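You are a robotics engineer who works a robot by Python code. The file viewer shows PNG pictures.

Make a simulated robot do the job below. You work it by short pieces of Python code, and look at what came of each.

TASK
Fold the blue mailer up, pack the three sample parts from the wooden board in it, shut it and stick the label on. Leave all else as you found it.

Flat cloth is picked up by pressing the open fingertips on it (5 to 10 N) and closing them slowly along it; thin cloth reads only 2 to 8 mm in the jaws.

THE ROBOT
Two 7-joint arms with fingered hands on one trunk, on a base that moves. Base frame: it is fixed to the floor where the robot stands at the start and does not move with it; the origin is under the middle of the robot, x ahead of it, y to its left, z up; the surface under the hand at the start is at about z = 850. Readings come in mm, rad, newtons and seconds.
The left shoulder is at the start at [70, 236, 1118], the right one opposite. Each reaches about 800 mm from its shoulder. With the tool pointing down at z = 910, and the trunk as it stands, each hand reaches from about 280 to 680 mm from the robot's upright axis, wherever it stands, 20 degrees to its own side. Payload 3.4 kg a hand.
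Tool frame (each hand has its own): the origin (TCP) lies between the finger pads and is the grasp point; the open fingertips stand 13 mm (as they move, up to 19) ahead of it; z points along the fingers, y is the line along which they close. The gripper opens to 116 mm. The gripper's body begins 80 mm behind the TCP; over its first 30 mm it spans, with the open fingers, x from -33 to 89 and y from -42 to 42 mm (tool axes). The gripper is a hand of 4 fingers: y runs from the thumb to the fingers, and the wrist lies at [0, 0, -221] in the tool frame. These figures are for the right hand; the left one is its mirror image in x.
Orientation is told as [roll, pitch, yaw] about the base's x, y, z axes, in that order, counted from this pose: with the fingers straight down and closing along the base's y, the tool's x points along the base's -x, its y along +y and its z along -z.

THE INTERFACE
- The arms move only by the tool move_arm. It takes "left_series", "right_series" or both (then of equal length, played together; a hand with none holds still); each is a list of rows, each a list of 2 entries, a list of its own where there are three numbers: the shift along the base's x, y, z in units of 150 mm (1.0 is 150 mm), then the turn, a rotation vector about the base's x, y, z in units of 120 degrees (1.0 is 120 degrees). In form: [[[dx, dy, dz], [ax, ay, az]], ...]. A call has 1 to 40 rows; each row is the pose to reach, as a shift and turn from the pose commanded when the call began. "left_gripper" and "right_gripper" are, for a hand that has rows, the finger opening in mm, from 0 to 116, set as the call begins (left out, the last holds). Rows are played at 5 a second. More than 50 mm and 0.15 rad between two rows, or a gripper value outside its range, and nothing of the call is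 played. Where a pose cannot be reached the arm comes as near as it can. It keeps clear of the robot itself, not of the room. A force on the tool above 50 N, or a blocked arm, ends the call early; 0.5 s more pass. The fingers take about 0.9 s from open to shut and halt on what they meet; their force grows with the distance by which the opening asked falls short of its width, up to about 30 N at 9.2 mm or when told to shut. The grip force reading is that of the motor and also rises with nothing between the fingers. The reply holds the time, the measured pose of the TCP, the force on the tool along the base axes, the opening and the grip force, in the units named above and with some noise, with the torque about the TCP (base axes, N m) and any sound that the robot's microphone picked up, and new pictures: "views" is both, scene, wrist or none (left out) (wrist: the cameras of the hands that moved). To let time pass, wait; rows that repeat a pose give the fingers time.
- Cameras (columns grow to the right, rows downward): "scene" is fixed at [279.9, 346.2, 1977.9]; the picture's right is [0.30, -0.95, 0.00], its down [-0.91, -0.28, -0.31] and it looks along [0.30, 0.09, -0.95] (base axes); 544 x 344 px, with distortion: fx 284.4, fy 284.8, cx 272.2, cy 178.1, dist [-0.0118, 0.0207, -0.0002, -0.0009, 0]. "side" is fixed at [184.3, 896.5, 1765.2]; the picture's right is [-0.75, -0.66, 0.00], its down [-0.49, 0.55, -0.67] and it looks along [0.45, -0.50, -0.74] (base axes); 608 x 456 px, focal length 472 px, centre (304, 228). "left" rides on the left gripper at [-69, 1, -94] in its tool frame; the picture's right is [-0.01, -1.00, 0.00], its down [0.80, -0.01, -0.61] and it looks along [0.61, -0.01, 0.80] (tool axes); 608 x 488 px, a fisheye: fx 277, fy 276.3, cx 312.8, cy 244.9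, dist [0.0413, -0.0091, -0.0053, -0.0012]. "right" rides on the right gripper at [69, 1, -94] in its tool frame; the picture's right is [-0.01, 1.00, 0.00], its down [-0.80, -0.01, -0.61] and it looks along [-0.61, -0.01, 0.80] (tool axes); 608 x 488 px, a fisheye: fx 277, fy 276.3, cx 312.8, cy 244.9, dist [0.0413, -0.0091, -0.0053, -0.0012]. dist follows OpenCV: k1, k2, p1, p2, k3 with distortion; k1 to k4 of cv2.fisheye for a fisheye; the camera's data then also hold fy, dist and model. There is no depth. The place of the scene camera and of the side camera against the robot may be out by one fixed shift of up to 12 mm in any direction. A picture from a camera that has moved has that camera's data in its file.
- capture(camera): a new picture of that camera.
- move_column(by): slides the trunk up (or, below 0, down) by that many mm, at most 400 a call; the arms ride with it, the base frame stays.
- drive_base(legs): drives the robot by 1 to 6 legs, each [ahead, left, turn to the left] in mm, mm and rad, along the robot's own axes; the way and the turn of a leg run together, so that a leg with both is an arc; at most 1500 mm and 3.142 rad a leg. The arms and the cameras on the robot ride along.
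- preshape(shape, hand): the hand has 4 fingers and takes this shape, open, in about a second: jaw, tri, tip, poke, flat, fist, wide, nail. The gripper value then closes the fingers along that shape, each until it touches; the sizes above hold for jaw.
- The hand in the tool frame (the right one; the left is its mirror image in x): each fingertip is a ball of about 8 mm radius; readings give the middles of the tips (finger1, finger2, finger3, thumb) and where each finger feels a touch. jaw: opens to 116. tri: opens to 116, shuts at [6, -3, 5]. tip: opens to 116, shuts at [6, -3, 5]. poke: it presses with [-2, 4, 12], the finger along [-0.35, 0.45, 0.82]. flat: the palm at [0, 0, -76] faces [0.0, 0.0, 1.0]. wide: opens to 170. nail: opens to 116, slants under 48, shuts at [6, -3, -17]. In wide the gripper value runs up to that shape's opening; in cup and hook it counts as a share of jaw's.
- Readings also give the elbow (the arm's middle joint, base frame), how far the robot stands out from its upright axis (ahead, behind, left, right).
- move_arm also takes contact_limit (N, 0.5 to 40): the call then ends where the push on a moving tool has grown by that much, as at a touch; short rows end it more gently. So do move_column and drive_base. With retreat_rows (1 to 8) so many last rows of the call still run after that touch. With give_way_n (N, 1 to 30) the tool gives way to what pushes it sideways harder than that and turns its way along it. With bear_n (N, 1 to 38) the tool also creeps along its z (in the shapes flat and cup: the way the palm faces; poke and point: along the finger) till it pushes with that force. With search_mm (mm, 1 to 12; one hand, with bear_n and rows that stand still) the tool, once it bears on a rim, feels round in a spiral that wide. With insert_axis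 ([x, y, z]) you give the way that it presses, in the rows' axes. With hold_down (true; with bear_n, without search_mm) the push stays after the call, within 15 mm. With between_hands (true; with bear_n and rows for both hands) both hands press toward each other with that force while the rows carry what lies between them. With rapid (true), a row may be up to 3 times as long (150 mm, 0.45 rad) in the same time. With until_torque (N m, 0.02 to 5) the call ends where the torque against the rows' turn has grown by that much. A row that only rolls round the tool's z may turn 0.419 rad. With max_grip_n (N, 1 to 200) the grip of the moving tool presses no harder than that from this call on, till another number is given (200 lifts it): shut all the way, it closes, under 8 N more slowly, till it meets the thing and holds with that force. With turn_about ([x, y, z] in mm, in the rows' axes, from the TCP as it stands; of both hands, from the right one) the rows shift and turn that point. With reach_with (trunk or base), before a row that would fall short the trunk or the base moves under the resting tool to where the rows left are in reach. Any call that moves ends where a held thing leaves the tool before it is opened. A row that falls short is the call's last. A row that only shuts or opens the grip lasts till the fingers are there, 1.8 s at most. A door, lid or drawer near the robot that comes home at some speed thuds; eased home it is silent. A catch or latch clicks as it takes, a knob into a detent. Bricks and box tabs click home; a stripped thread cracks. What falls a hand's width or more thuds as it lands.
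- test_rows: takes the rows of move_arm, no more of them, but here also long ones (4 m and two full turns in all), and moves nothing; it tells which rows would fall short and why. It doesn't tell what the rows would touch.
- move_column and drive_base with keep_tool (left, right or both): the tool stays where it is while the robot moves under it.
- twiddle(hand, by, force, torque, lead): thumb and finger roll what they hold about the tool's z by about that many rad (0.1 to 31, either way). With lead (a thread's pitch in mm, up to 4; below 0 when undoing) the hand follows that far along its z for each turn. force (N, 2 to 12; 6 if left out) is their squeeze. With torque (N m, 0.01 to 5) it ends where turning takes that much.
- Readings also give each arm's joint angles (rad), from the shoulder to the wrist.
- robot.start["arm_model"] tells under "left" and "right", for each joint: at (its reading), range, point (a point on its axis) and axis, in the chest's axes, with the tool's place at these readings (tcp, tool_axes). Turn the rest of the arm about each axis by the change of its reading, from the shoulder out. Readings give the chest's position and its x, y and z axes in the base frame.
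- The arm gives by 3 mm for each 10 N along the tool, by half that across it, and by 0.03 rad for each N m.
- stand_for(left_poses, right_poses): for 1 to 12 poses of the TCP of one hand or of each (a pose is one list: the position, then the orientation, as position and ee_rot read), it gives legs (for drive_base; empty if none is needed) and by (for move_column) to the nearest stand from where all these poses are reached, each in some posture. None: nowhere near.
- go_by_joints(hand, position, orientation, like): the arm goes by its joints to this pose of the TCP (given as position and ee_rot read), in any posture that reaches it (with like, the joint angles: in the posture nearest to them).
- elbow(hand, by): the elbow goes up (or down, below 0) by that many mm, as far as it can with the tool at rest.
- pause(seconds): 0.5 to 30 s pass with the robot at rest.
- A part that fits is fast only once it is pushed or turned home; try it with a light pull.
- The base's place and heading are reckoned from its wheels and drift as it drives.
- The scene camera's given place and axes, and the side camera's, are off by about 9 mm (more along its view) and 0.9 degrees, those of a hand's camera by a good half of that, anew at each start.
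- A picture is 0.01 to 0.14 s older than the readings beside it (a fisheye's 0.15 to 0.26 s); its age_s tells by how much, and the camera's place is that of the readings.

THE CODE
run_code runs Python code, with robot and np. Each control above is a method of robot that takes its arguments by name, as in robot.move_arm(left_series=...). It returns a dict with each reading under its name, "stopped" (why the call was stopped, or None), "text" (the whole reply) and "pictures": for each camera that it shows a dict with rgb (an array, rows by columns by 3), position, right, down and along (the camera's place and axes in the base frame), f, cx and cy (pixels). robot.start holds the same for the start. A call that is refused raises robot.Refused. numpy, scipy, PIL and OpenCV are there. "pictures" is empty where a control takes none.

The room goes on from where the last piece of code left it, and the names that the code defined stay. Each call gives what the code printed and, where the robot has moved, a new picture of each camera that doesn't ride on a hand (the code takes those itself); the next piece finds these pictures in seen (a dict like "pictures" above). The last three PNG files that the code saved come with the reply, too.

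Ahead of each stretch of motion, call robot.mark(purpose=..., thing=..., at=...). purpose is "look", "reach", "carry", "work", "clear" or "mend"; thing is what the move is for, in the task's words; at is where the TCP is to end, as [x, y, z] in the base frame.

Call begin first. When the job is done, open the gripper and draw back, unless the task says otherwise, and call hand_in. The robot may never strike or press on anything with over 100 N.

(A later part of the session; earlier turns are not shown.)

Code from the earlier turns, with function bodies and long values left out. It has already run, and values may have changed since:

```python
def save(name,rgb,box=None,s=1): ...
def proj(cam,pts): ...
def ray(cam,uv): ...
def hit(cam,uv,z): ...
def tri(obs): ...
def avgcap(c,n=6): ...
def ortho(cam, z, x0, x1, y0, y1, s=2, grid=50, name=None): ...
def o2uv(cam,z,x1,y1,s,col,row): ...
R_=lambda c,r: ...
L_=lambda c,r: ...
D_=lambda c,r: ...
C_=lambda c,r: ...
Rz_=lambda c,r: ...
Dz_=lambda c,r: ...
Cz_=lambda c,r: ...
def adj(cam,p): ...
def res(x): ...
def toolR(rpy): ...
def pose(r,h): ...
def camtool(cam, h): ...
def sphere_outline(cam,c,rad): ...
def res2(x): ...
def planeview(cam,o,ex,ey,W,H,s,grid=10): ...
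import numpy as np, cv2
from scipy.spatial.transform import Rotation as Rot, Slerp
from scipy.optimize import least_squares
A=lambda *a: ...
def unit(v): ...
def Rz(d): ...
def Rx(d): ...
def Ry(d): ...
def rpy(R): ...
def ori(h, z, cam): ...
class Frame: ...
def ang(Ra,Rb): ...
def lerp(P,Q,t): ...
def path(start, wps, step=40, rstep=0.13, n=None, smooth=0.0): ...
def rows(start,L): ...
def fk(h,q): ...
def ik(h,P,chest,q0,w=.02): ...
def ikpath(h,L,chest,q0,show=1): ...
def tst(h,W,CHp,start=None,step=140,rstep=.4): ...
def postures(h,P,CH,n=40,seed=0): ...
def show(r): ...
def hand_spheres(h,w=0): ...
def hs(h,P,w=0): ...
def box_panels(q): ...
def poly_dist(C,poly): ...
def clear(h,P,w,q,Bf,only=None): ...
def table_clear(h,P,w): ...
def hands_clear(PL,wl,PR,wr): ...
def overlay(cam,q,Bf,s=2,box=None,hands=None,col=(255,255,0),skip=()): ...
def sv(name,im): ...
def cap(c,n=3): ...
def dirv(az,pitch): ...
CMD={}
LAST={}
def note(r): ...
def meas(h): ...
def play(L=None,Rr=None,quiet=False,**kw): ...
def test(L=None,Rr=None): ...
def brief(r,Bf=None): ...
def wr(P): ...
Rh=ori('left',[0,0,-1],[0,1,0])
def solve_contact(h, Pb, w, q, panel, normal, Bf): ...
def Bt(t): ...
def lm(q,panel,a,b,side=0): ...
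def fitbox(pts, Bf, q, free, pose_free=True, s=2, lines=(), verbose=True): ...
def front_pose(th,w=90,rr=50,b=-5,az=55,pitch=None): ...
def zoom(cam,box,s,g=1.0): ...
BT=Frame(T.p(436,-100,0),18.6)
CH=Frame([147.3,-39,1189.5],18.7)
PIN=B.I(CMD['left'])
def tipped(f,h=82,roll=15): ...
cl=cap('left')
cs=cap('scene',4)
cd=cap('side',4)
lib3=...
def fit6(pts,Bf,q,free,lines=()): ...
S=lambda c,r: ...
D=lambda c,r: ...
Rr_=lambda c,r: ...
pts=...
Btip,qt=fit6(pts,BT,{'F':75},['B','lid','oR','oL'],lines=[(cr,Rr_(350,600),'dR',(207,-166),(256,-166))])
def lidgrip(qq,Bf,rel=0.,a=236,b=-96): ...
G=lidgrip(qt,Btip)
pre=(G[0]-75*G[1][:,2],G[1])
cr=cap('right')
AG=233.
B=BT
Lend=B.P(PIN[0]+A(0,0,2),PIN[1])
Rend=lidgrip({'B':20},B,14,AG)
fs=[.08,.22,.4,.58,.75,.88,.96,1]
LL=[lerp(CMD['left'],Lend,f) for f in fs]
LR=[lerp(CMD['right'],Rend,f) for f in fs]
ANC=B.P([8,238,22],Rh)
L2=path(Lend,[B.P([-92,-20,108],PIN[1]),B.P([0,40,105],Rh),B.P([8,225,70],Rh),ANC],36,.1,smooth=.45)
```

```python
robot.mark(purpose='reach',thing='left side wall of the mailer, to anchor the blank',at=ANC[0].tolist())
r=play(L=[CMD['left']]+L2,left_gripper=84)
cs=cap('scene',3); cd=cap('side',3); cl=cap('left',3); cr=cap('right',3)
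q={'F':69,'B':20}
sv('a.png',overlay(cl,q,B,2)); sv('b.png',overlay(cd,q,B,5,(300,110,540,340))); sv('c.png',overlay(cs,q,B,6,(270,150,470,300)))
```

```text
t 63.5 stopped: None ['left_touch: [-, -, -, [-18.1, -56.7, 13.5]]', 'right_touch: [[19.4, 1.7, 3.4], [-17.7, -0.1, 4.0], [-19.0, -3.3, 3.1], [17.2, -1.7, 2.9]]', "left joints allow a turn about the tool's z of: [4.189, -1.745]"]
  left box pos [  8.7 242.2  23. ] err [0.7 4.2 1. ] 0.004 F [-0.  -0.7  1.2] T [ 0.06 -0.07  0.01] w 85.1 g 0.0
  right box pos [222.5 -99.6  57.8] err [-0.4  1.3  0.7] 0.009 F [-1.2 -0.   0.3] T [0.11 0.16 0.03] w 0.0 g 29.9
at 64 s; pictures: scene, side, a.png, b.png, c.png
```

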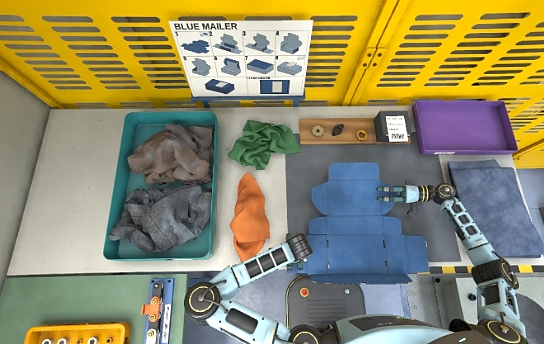

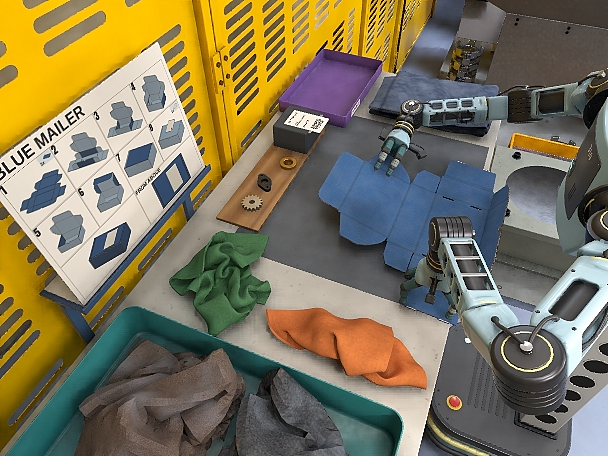

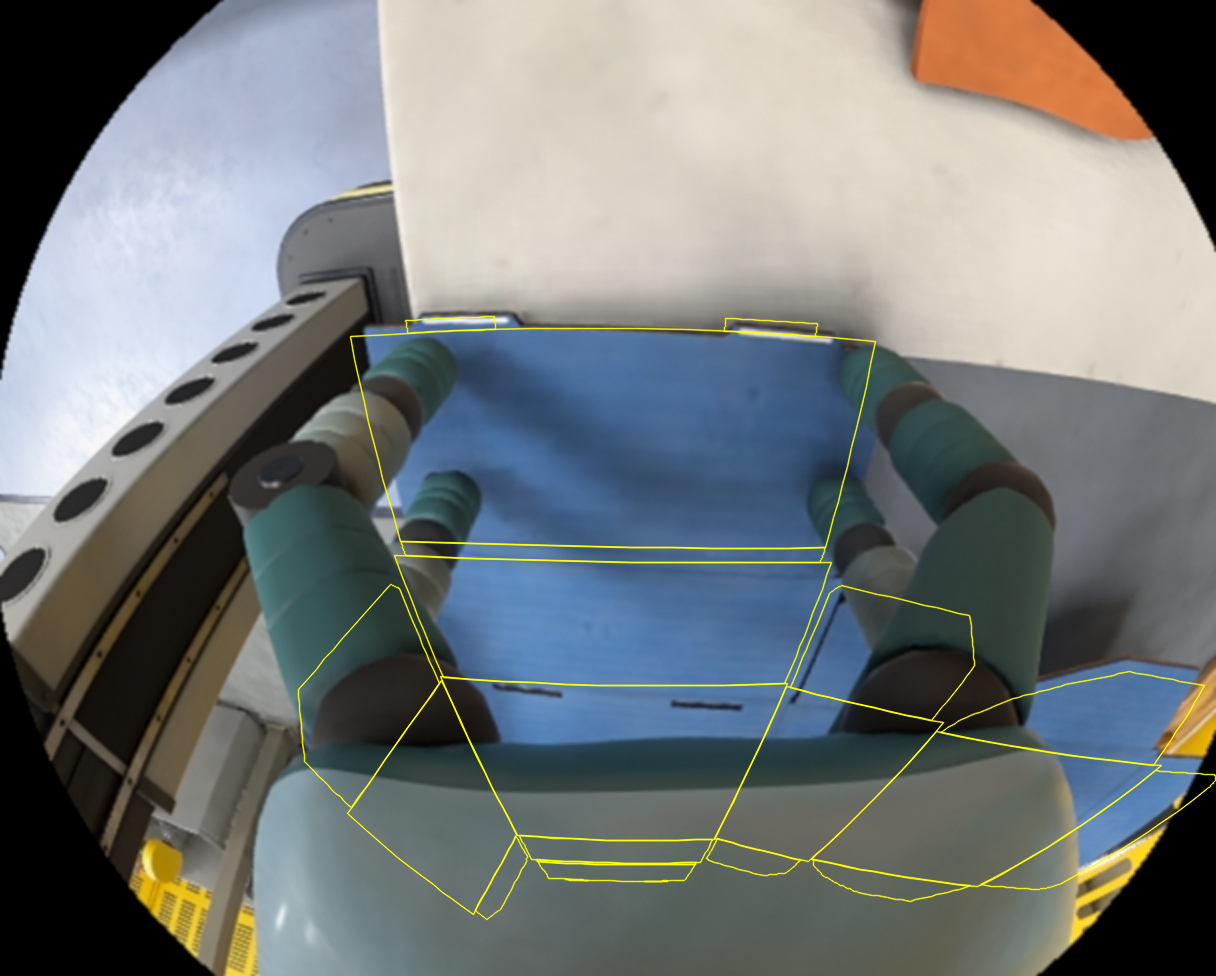

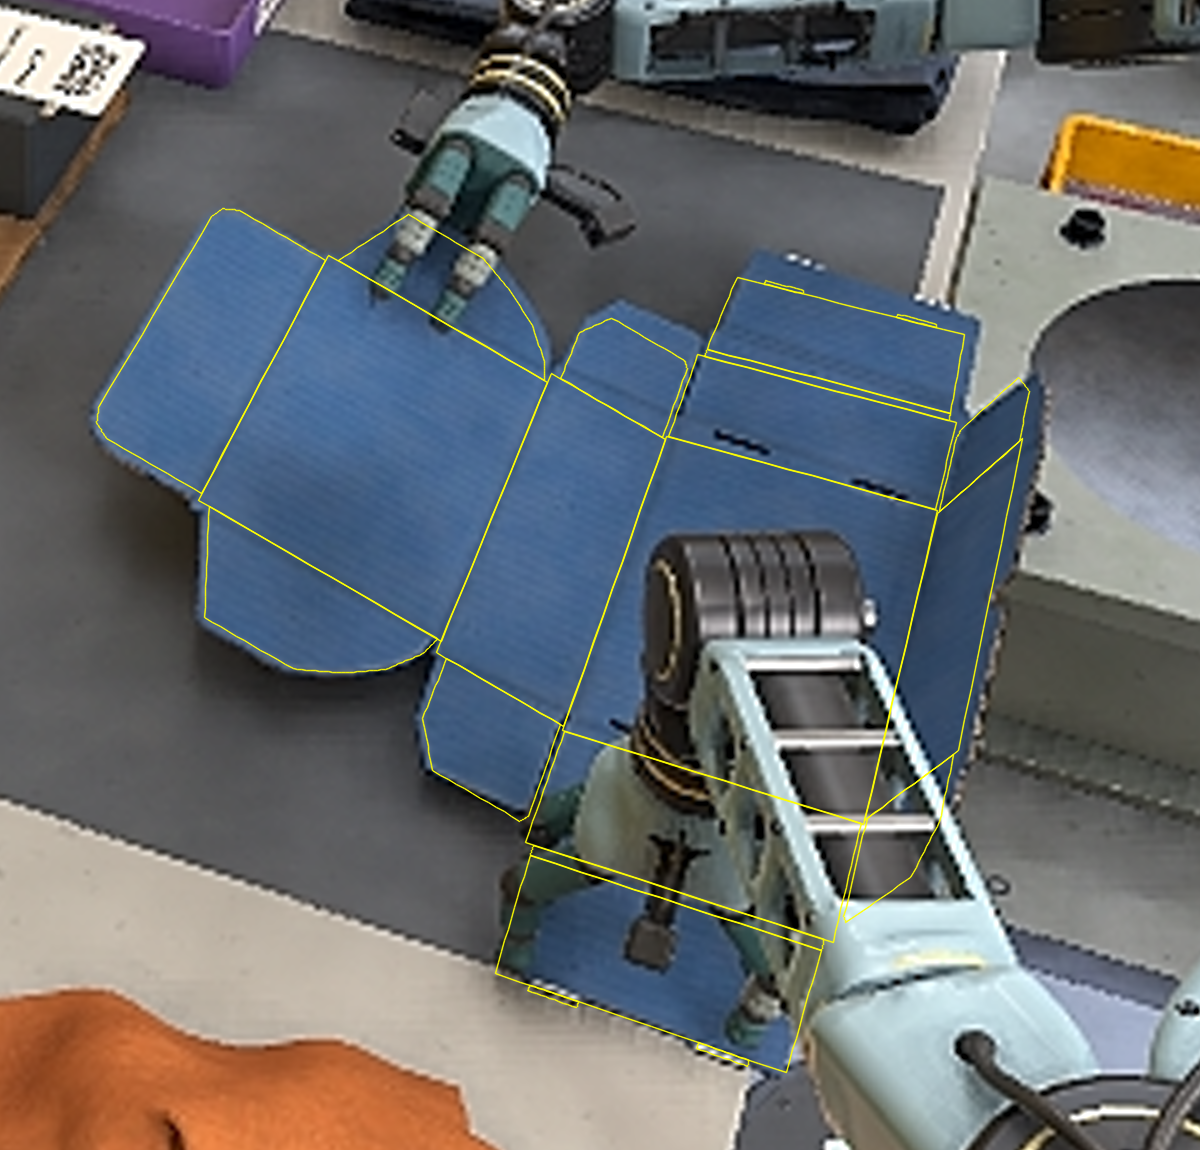

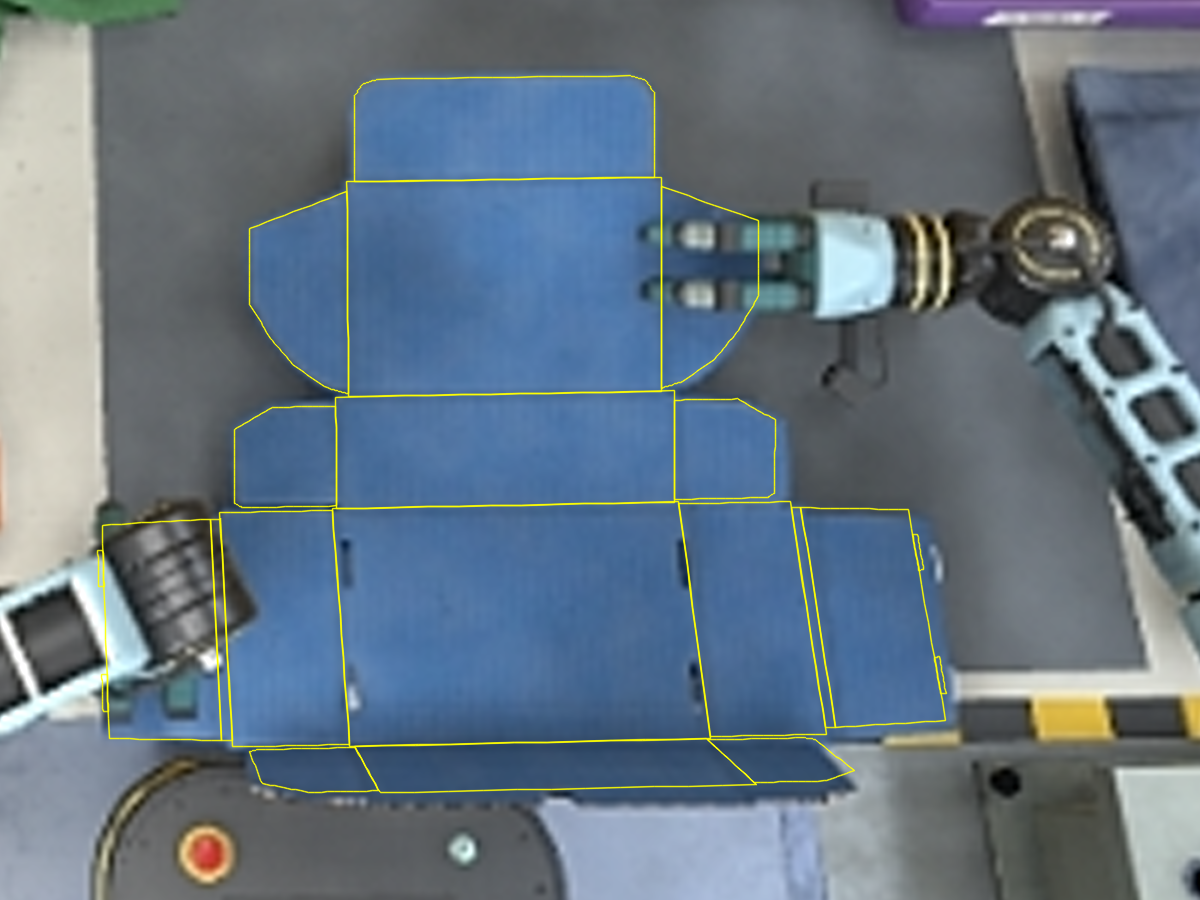

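```python
CMD['left']=(CMD['left'][0]+B.R@A(.6,4,.8),CMD['left'][1])
robot.mark(purpose='work',thing='hold the left side wall of the mailer down',at=B.p(5,232,14).tolist())
r=play(L=[B.P([5,232,z],Rh) for z in (23,16,9,4,4,4)])
print(r['left_fingertips'])
cs=cap('scene',3); cd=cap('side',3); cl=cap('left',3)
sv('a.png',overlay(cl,q,B,2)); sv('b.png',zoom(cd,(300,110,540,340),5)); sv('c.png',zoom(cs,(270,150,470,300),6))
```

```text
t 65.3 stopped: None ['left_mean force: [-1.29, 4.07, 30.75]', 'left_touch: [[-18.0, 55.3, 12.6], [18.7, 55.7, 11.6], [18.4, -55.5, 11.6], [-19.3, -53.9, 12.7]]', 'right_mean force: [0.12, 0.23, 0.13]', 'right_touch: [[18.3, 2.1, 4.3], [-17.8, 1.2, 3.8], [-18.8, -3.0, 2.8], [17.6, -0.4, 2.6]]', "left joints allow a turn about the tool's z of: [4.189, -1.745]"]
  left box pos [  6.  231.5  13.6] err [ 1.  -0.5  9.6] 0.005 F [-0.8  4.8 32.7] T [ 0.07  0.02 -0.06] w 83.2 g 0.1
  right box pos [221.1 -99.5  57.4] err [-1.9  1.3  0.3] 0.007 F [ 0.2  0.9 -0.4] T [-0.04  0.14  0.02] w 0.0 g 30.1
[[-18.3, 49.5, 4.5], [19.1, 50.5, 4.2], [18.7, -50.0, 4.6], [-17.3, -48.1, 5.5]]
at 65 s; pictures: scene, side, a.png, b.png, c.png
```

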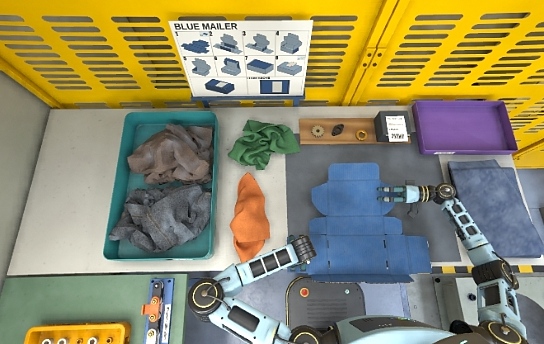

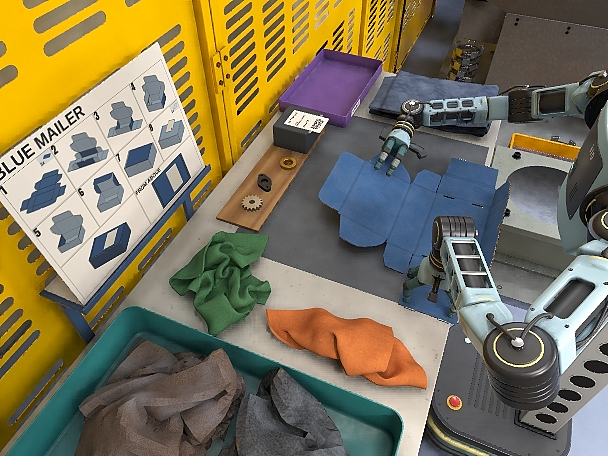

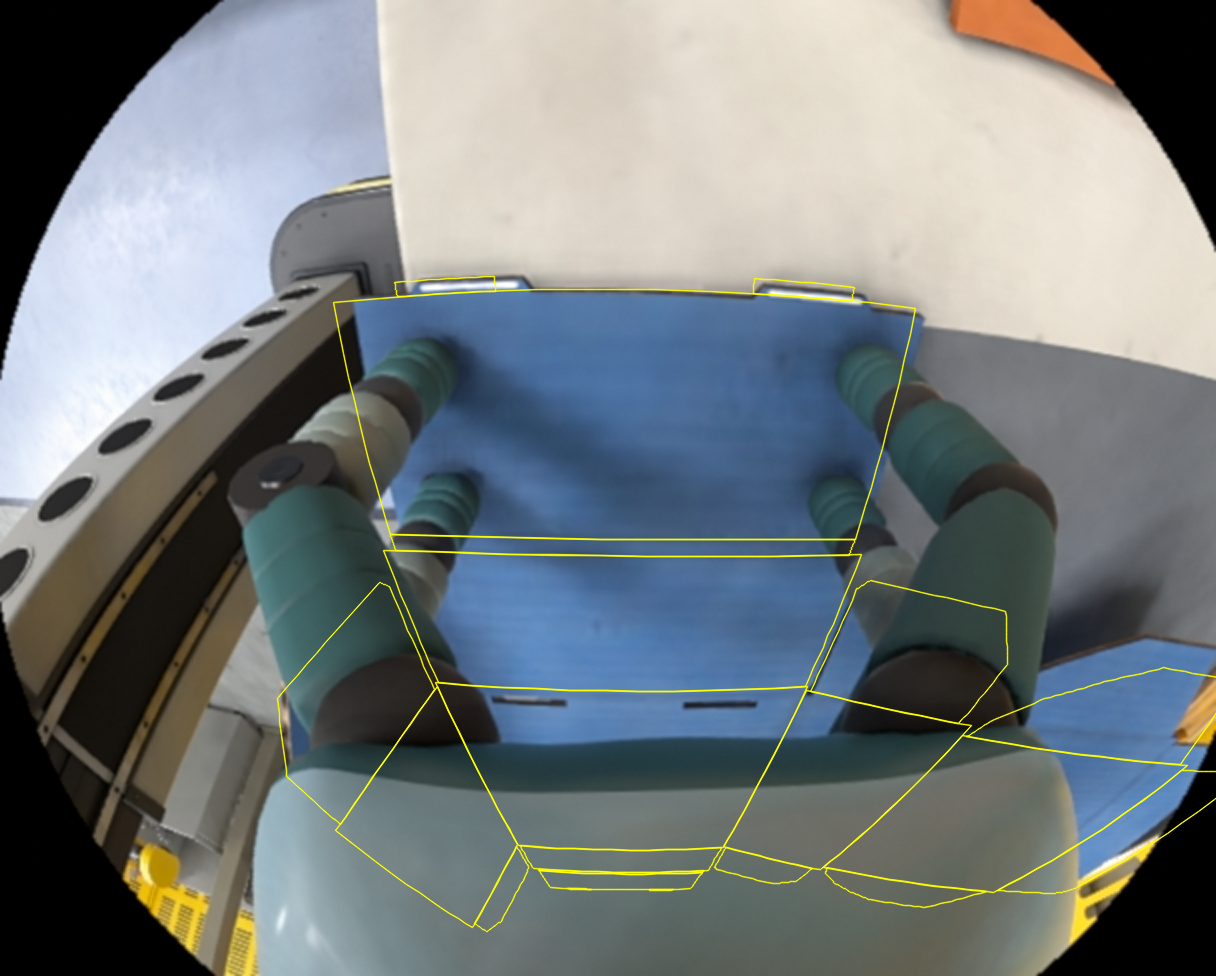

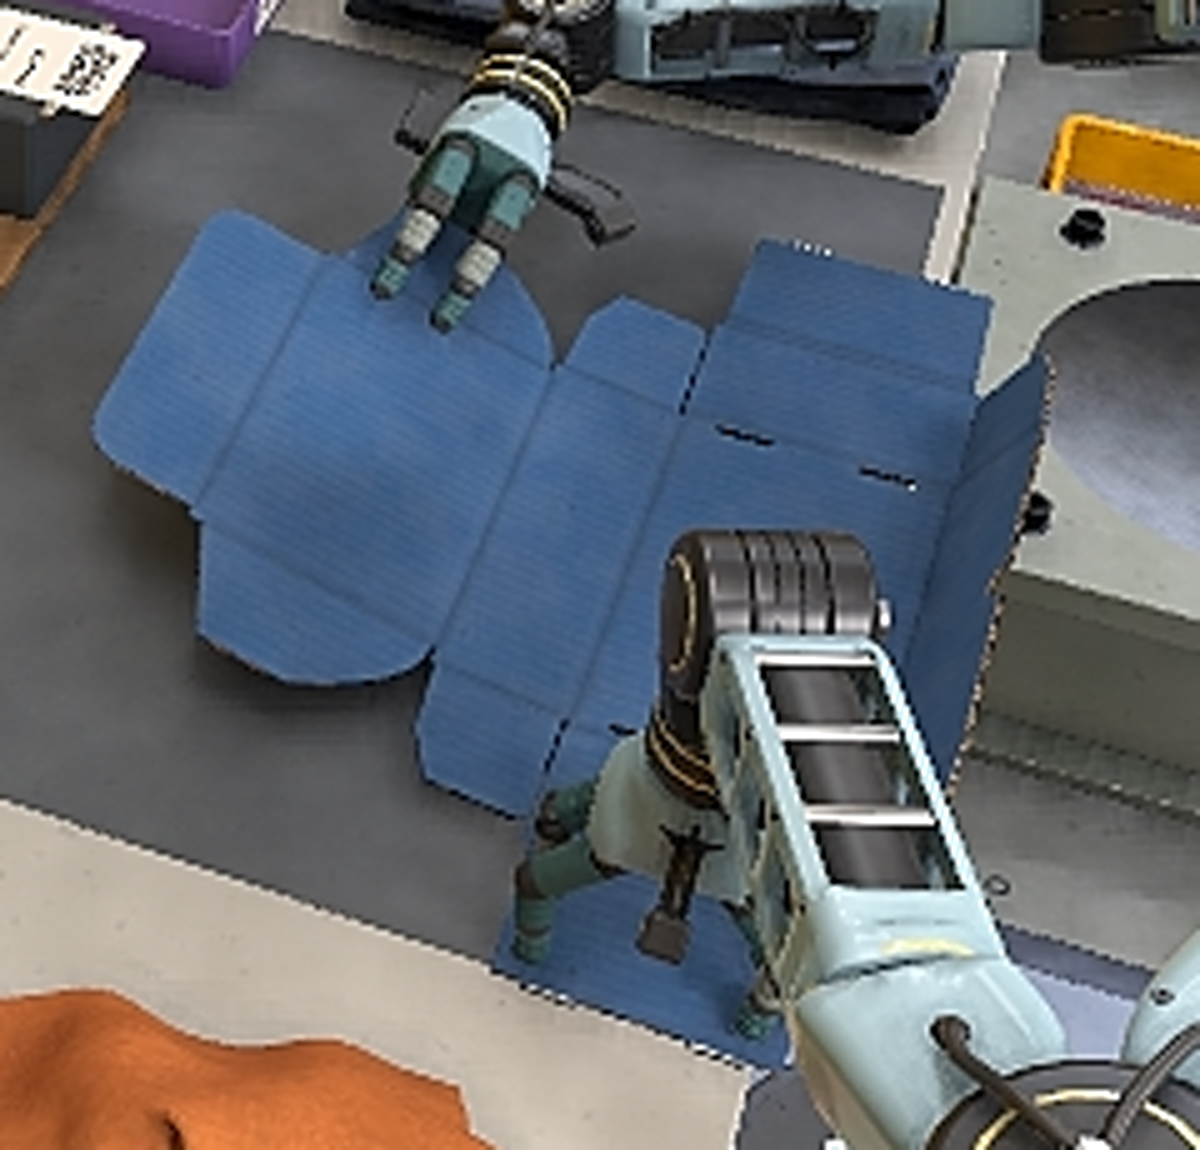

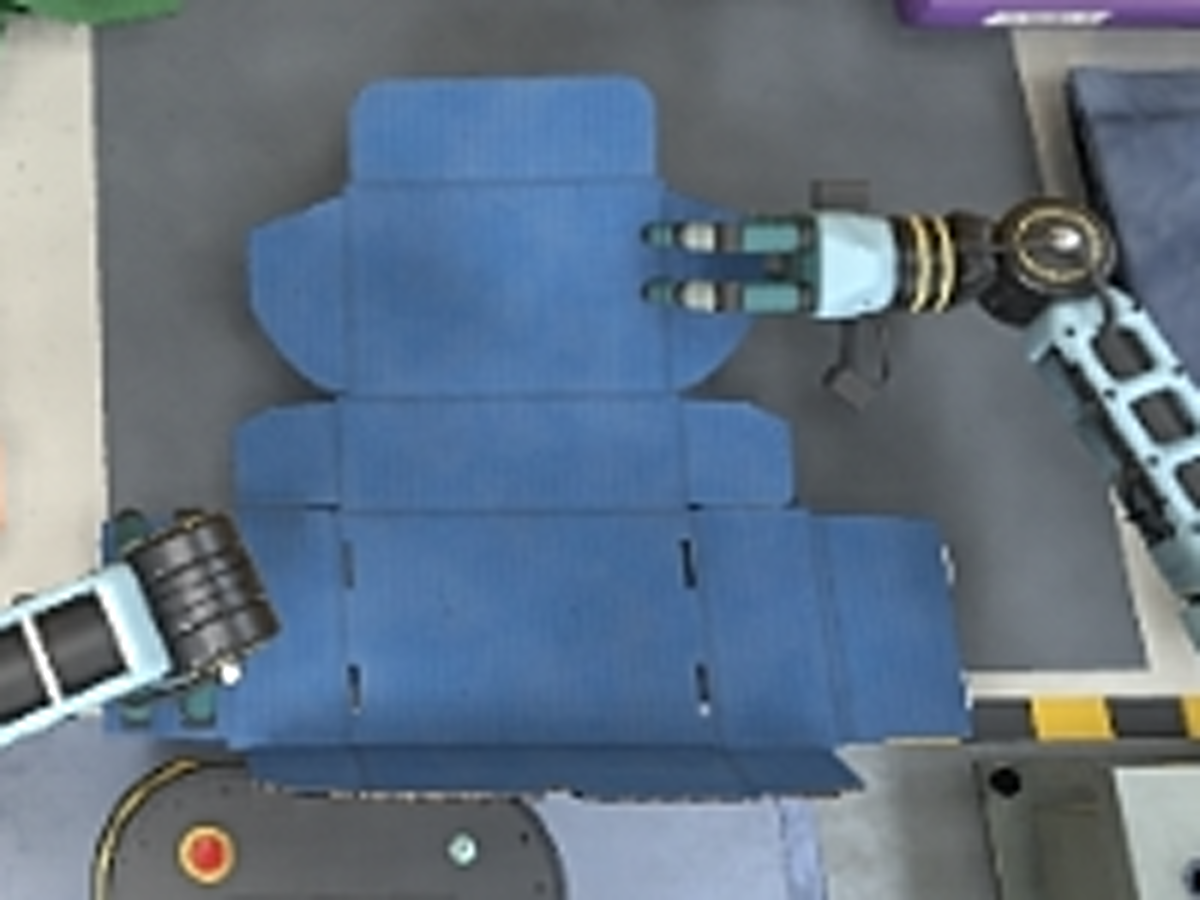

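```python
S=lambda c,r:(c,r,6,270,150); D=lambda c,r:(c,r,5,300,110)
pts=[(cs,S(248,232),'dL',256,166),(cs,S(252,306),'dL',207,166),(cs,S(667,396),'lid',146,-102.5),(cs,S(352,398),'lid',146,102.5),(cs,S(688,505),'base',73.2,-110.7),(cs,S(341,508),'base',73.2,110.7),(cs,S(937,519),'iR',65.5,-263.5),(cs,S(971,735),'iR',-65.5,-263.5),(cs,S(704,715),'base',-52.4,-106.5),(cs,S(686,539),'base',52.4,-106.5),(cs,S(358,713),'base',-52.4,106.5),(cs,S(864,789),'eFR',-126,-177),
(cd,D(198,632),'dL',256,166),(cd,D(284,682),'dL',207,166),(cd,D(434,648),'lid',146,102.5),(cd,D(553,368),'lid',146,-102.5),(cd,D(683,413),'base',73.2,-110.7),(cd,D(566,720),'base',73.2,110.7),(cd,D(761,239),'iR',65.5,-263.5),(cd,D(992,298),'iR',-65.5,-263.5),(cd,D(196,503),'lid',285.2,97.5),(cd,D(717,427),'base',52.4,-106.5),(cd,D(915,487),'base',-52.4,-106.5),(cd,D(1039,352),'eFR',-126,-177)]
Bx,qx=fit6(pts,B,q,['B','lid','F','oR'])
print(B.inv(Bx.p(lm(qx,'lid',233,-95))), 'crease',B.inv(Bx.p(73.2,-100,0)),B.inv(Bx.p(73.2,100,0)))
_=fitbox([(cl,(354,301),'iL',-65.5,263.5,1),(cl,(924,317),'iL',65.5,263.5,1),(cl,(419,286),'taL',-49.4,265.5,1),(cl,(518,284),'taL',-27,265.5,1),(cl,(765,290),'tbL',27,265.5,1),(cl,(864,300),'tbL',49.4,265.5,1)],B,{},[])
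_=fitbox([(cd,D(491,969),'iL',65.5,263.5,1),(cs,S(105,523),'iL',65.5,263.5,1),(cs,S(107,734),'iL',-65.5,263.5,1),(cd,D(783,1068),'iL',-65.5,263.5,1)],B,{},[])
sv('a.png',overlay(cap('side',2),qx,Bx,5,(300,70,540,340),hands=[('right',meas('right'),0),('left',meas('left'),83)]))
```

```text
pose [-3.  -0.4 10.3 -4.8 -0.5 -1.1] {'B': 10.2, 'lid': 9.2, 'F': 68.9, 'oR': -0.6} res [0.4 0.5 0.8 0.6 0.3 0.2 0.3 0.1 0.6 0.1 0.1 0.7 0.1 0.2 0.2 0.3 0.1 0.2 0.3 0.4 0.2 0.4 0.  0.7] []
[221.579 -95.86   63.383] crease [  68.179 -101.449   19.277] [72.207 97.821  2.686]
shift [-0.5 -0.6 -1. ] T [ 435.5 -100.6    0. ] -1.0 {} res [1.3 1.4 1.3 0.8 1.5 1.3] []
shift [-1.5 -0.4 -0.8] T [ 434.5 -100.4    0. ] -0.8 {} res [0.2 0.3 0.3 0.3] []
at 65 s; pictures: a.png
```

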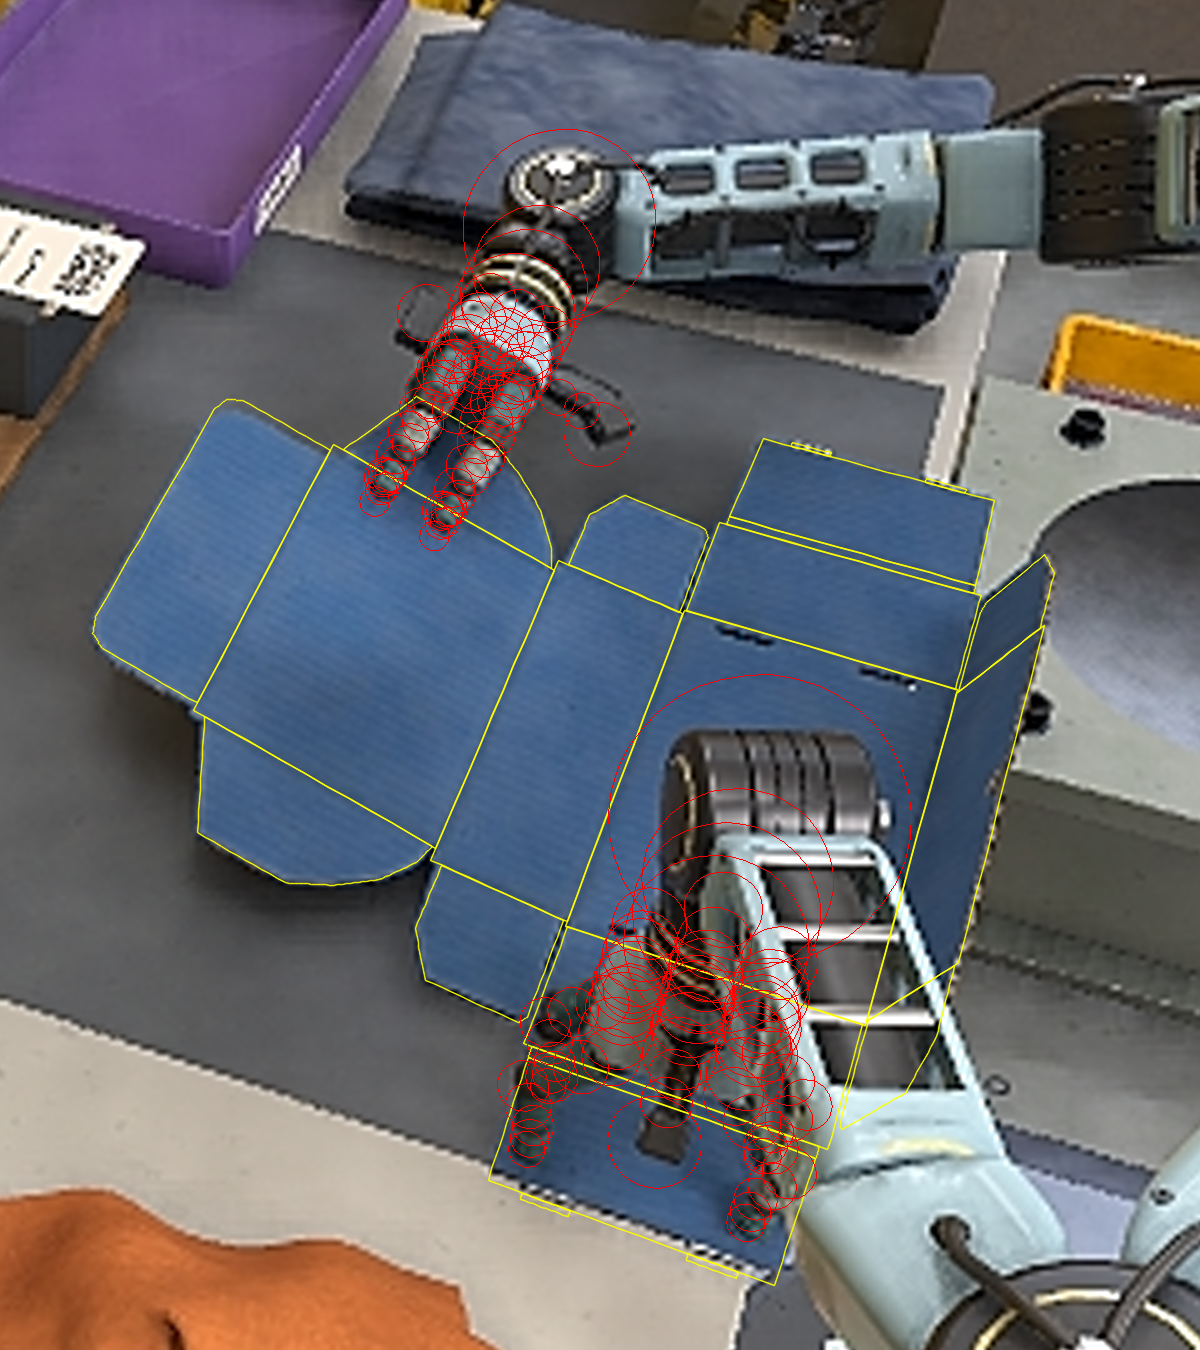

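```python
B=Frame(BT.p(-2.2,-.4,0),BT.deg-1.0)
CMD['right']=(CMD['right'][0]+B.R@A(-1.3,1.2,.4),CMD['right'][1])
def swing(th):
    lid=np.interp(th,[100,140,162],[0,-10,-24]); rel=np.interp(th,[20,65,120,160],[14,0,0,-4])
    qq={'B':th,'lid':lid,'F':69}
    return lidgrip(qq,B,rel,234.3,-95.5),qq
ths=[24,31,39,47,55,63,71,79,87,95,103,112,121,130,137,140]
LR=[swing(t)[0] for t in ths]
for t in [24,39,63,95,121,140,150,156,162]:
    P,qq=swing(t); c=clear('right',P,0,qq,B); cL=clear('left',meas('left'),84,qq,B)
    print(t,B.inv(P[0]).round(),'table',table_clear('right',P,0)[0],{k:c[k][0] for k in ('F','eFR','eBR','oR')},'left',{k:cL[k][0] for k in ('dL','eBL','lid')},round(np.linalg.norm(wr(P)-CH.p(67,-238,0))))
test(Rr=LR+[swing(t)[0] for t in (150,156,162)])
robot.mark(purpose='work',thing='fold the back wall of the mailer up and crease it',at=swing(160)[0][0].tolist())
r=play(Rr=LR+[LR[-1]]*2)
cs=cap('scene',3); cd=cap('side',3)
qq=swing(140)[1]
sv('b.png',overlay(cd,qq,B,5,(340,110,580,340))); sv('c.png',overlay(cs,qq,B,6,(270,190,470,340)))
```

```text
24 [ 220. -100.   68.] table 27.2 {'F': np.float64(222.2), 'eFR': np.float64(206.3), 'eBR': np.float64(29.4), 'oR': np.float64(73.2)} left {'dL': np.float64(111.0), 'eBL': np.float64(34.6), 'lid': np.float64(125.0)} 499
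39 [ 198. -100.  103.] table 50.0 {'F': np.float64(214.9), 'eFR': np.float64(197.7), 'eBR': np.float64(26.6), 'oR': np.float64(71.5)} left {'dL': np.float64(100.8), 'eBL': np.float64(34.2), 'lid': np.float64(118.0)} 474
63 [ 146. -100.  145.] table 61.4 {'F': np.float64(202.2), 'eFR': np.float64(183.2), 'eBR': np.float64(24.7), 'oR': np.float64(70.1)} left {'dL': np.float64(85.4), 'eBL': np.float64(33.3), 'lid': np.float64(108.1)} 436
95 [  59. -101.  162.] table 70.1 {'F': np.float64(136.7), 'eFR': np.float64(136.1), 'eBR': np.float64(24.7), 'oR': np.float64(69.3)} left {'dL': np.float64(40.0), 'eBL': np.float64(25.2), 'lid': np.float64(83.6)} 356
121 [  -3. -100.  143.] table 58.7 {'F': np.float64(78.5), 'eFR': np.float64(77.2), 'eBR': np.float64(24.6), 'oR': np.float64(58.1)} left {'dL': np.float64(4.3), 'eBL': np.float64(26.5), 'lid': np.float64(67.8)} 319
140 [ -39. -100.  116.] table 43.5 {'F': np.float64(41.9), 'eFR': np.float64(38.4), 'eBR': np.float64(24.4), 'oR': np.float64(43.4)} left {'dL': np.float64(31.3), 'eBL': np.float64(27.2), 'lid': np.float64(78.5)} 312
150 [ -51. -100.  102.] table 34.0 {'F': np.float64(25.0), 'eFR': np.float64(21.5), 'eBR': np.float64(23.9), 'oR': np.float64(34.3)} left {'dL': np.float64(33.3), 'eBL': np.float64(27.5), 'lid': np.float64(87.4)} 314
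156 [ -56. -100.   93.] table 27.8 {'F': np.float64(16.1), 'eFR': np.float64(10.1), 'eBR': np.float64(23.6), 'oR': np.float64(28.5)} left {'dL': np.float64(33.7), 'eBL': np.float64(27.8), 'lid': np.float64(93.5)} 317
162 [ -61. -100.   83.] table 21.0 {'F': np.float64(9.6), 'eFR': np.float64(-1.3), 'eBR': np.float64(23.2), 'oR': np.float64(22.3)} left {'dL': np.float64(33.5), 'eBL': np.float64(27.8), 'lid': np.float64(97.0)} 320
19 rows: every row is in reach
t 69.2 stopped: None ['left_mean force: [3.3, 0.63, 28.08]', 'left_touch: [[-19.3, 51.7, 12.6], [18.2, 51.3, 11.9], [18.6, -55.0, 11.5], [-20.3, -53.7, 12.2]]', 'right_mean force: [-4.77, -0.26, 8.33]', 'right_touch: [[18.4, 1.4, 2.6], [-19.6, 2.0, 4.9], [-17.6, -0.9, 2.9], [17.2, -2.4, 4.0]]', "right joints allow a turn about the tool's z of: [4.363, -2.443]"]
  left box pos [  2.8 229.3  13.5] err [-0.4 -3.2  9.5] 0.006 F [ 2.7  0.3 28.6] T [ 0.    0.15 -0.21] w 78.6 g 0.7
  right box pos [ -42.9 -100.1  120.1] err [-3.8  0.4  4.3] 0.017 F [-3.8  2.5  7.7] T [-0.03 -0.22 -0.11] w 0.0 g 30.1
at 69 s; pictures: scene, side, b.png, c.png
```

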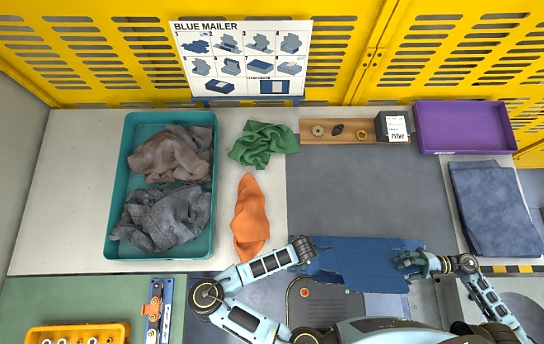

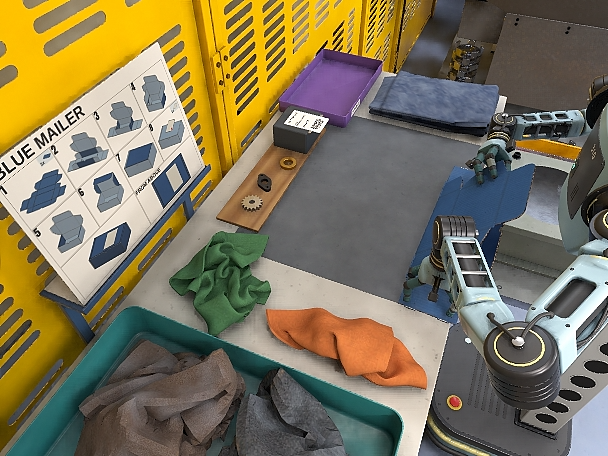

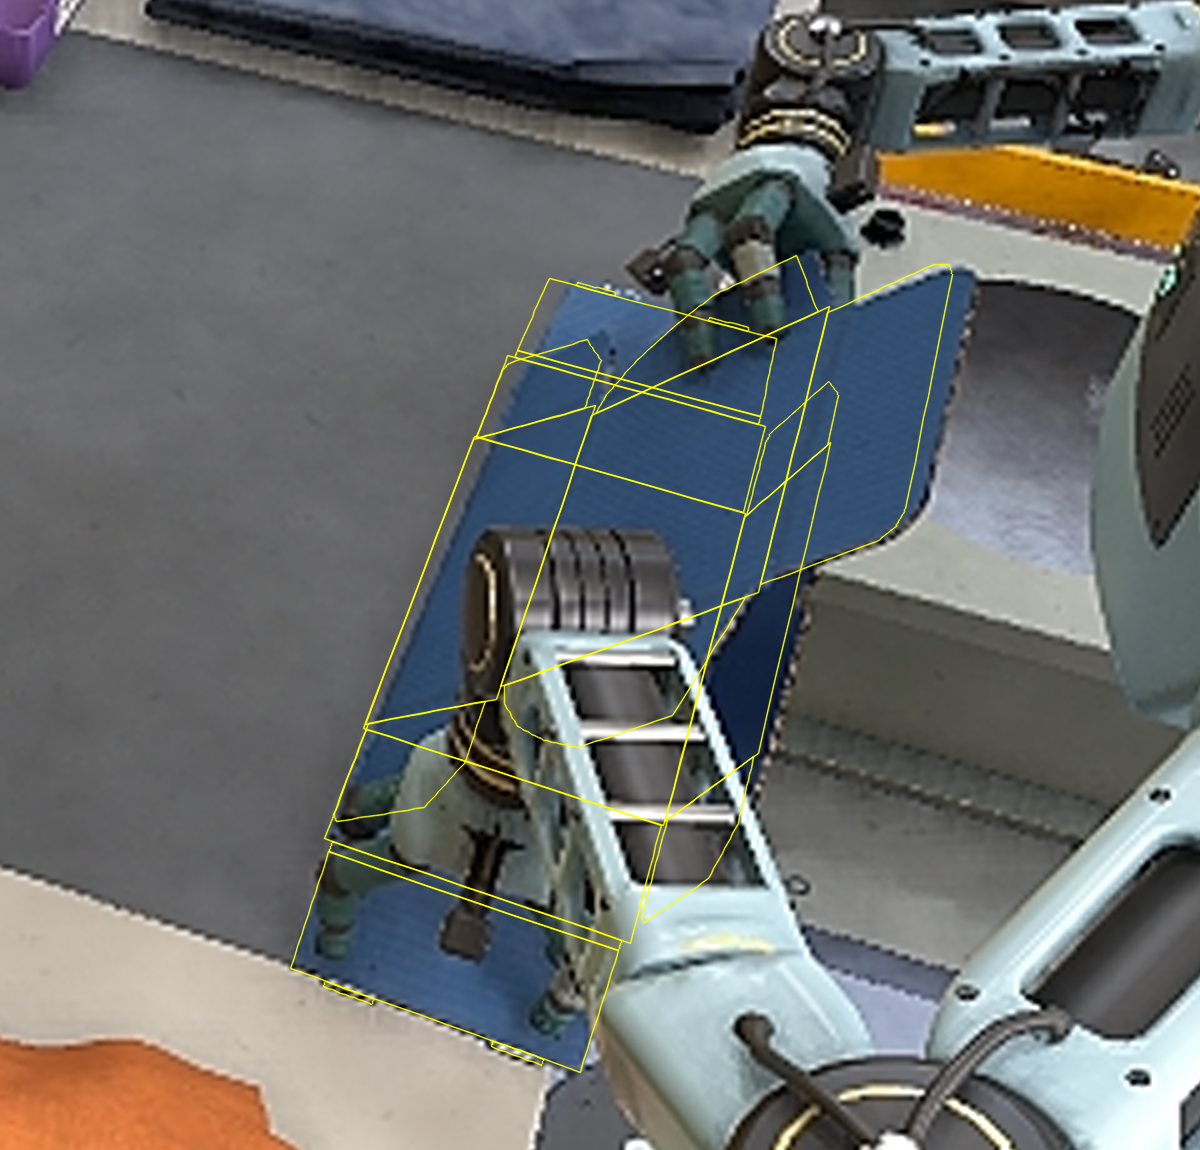

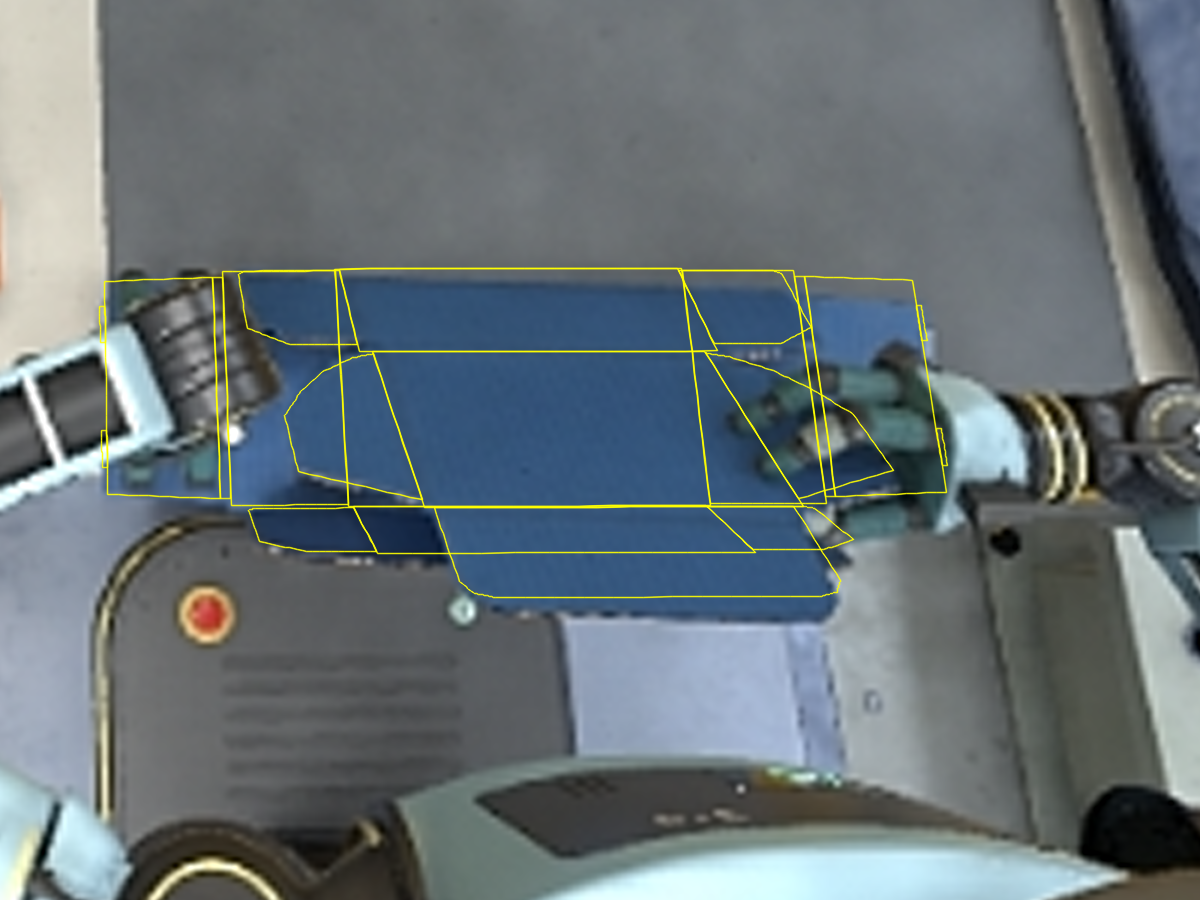

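```python
cr=cap('right',3); cl=cap('left',3)
sv('a.png',overlay(cr,qq,B,2)); sv('b.png',overlay(cl,qq,B,2))
sv('c.png',np.vstack([zoom(cs,(290,225,440,300),8,.7),zoom(cd,(410,155,560,240),8,.7)]))
```

```text
at 69 s; pictures: a.png, b.png, c.png
```

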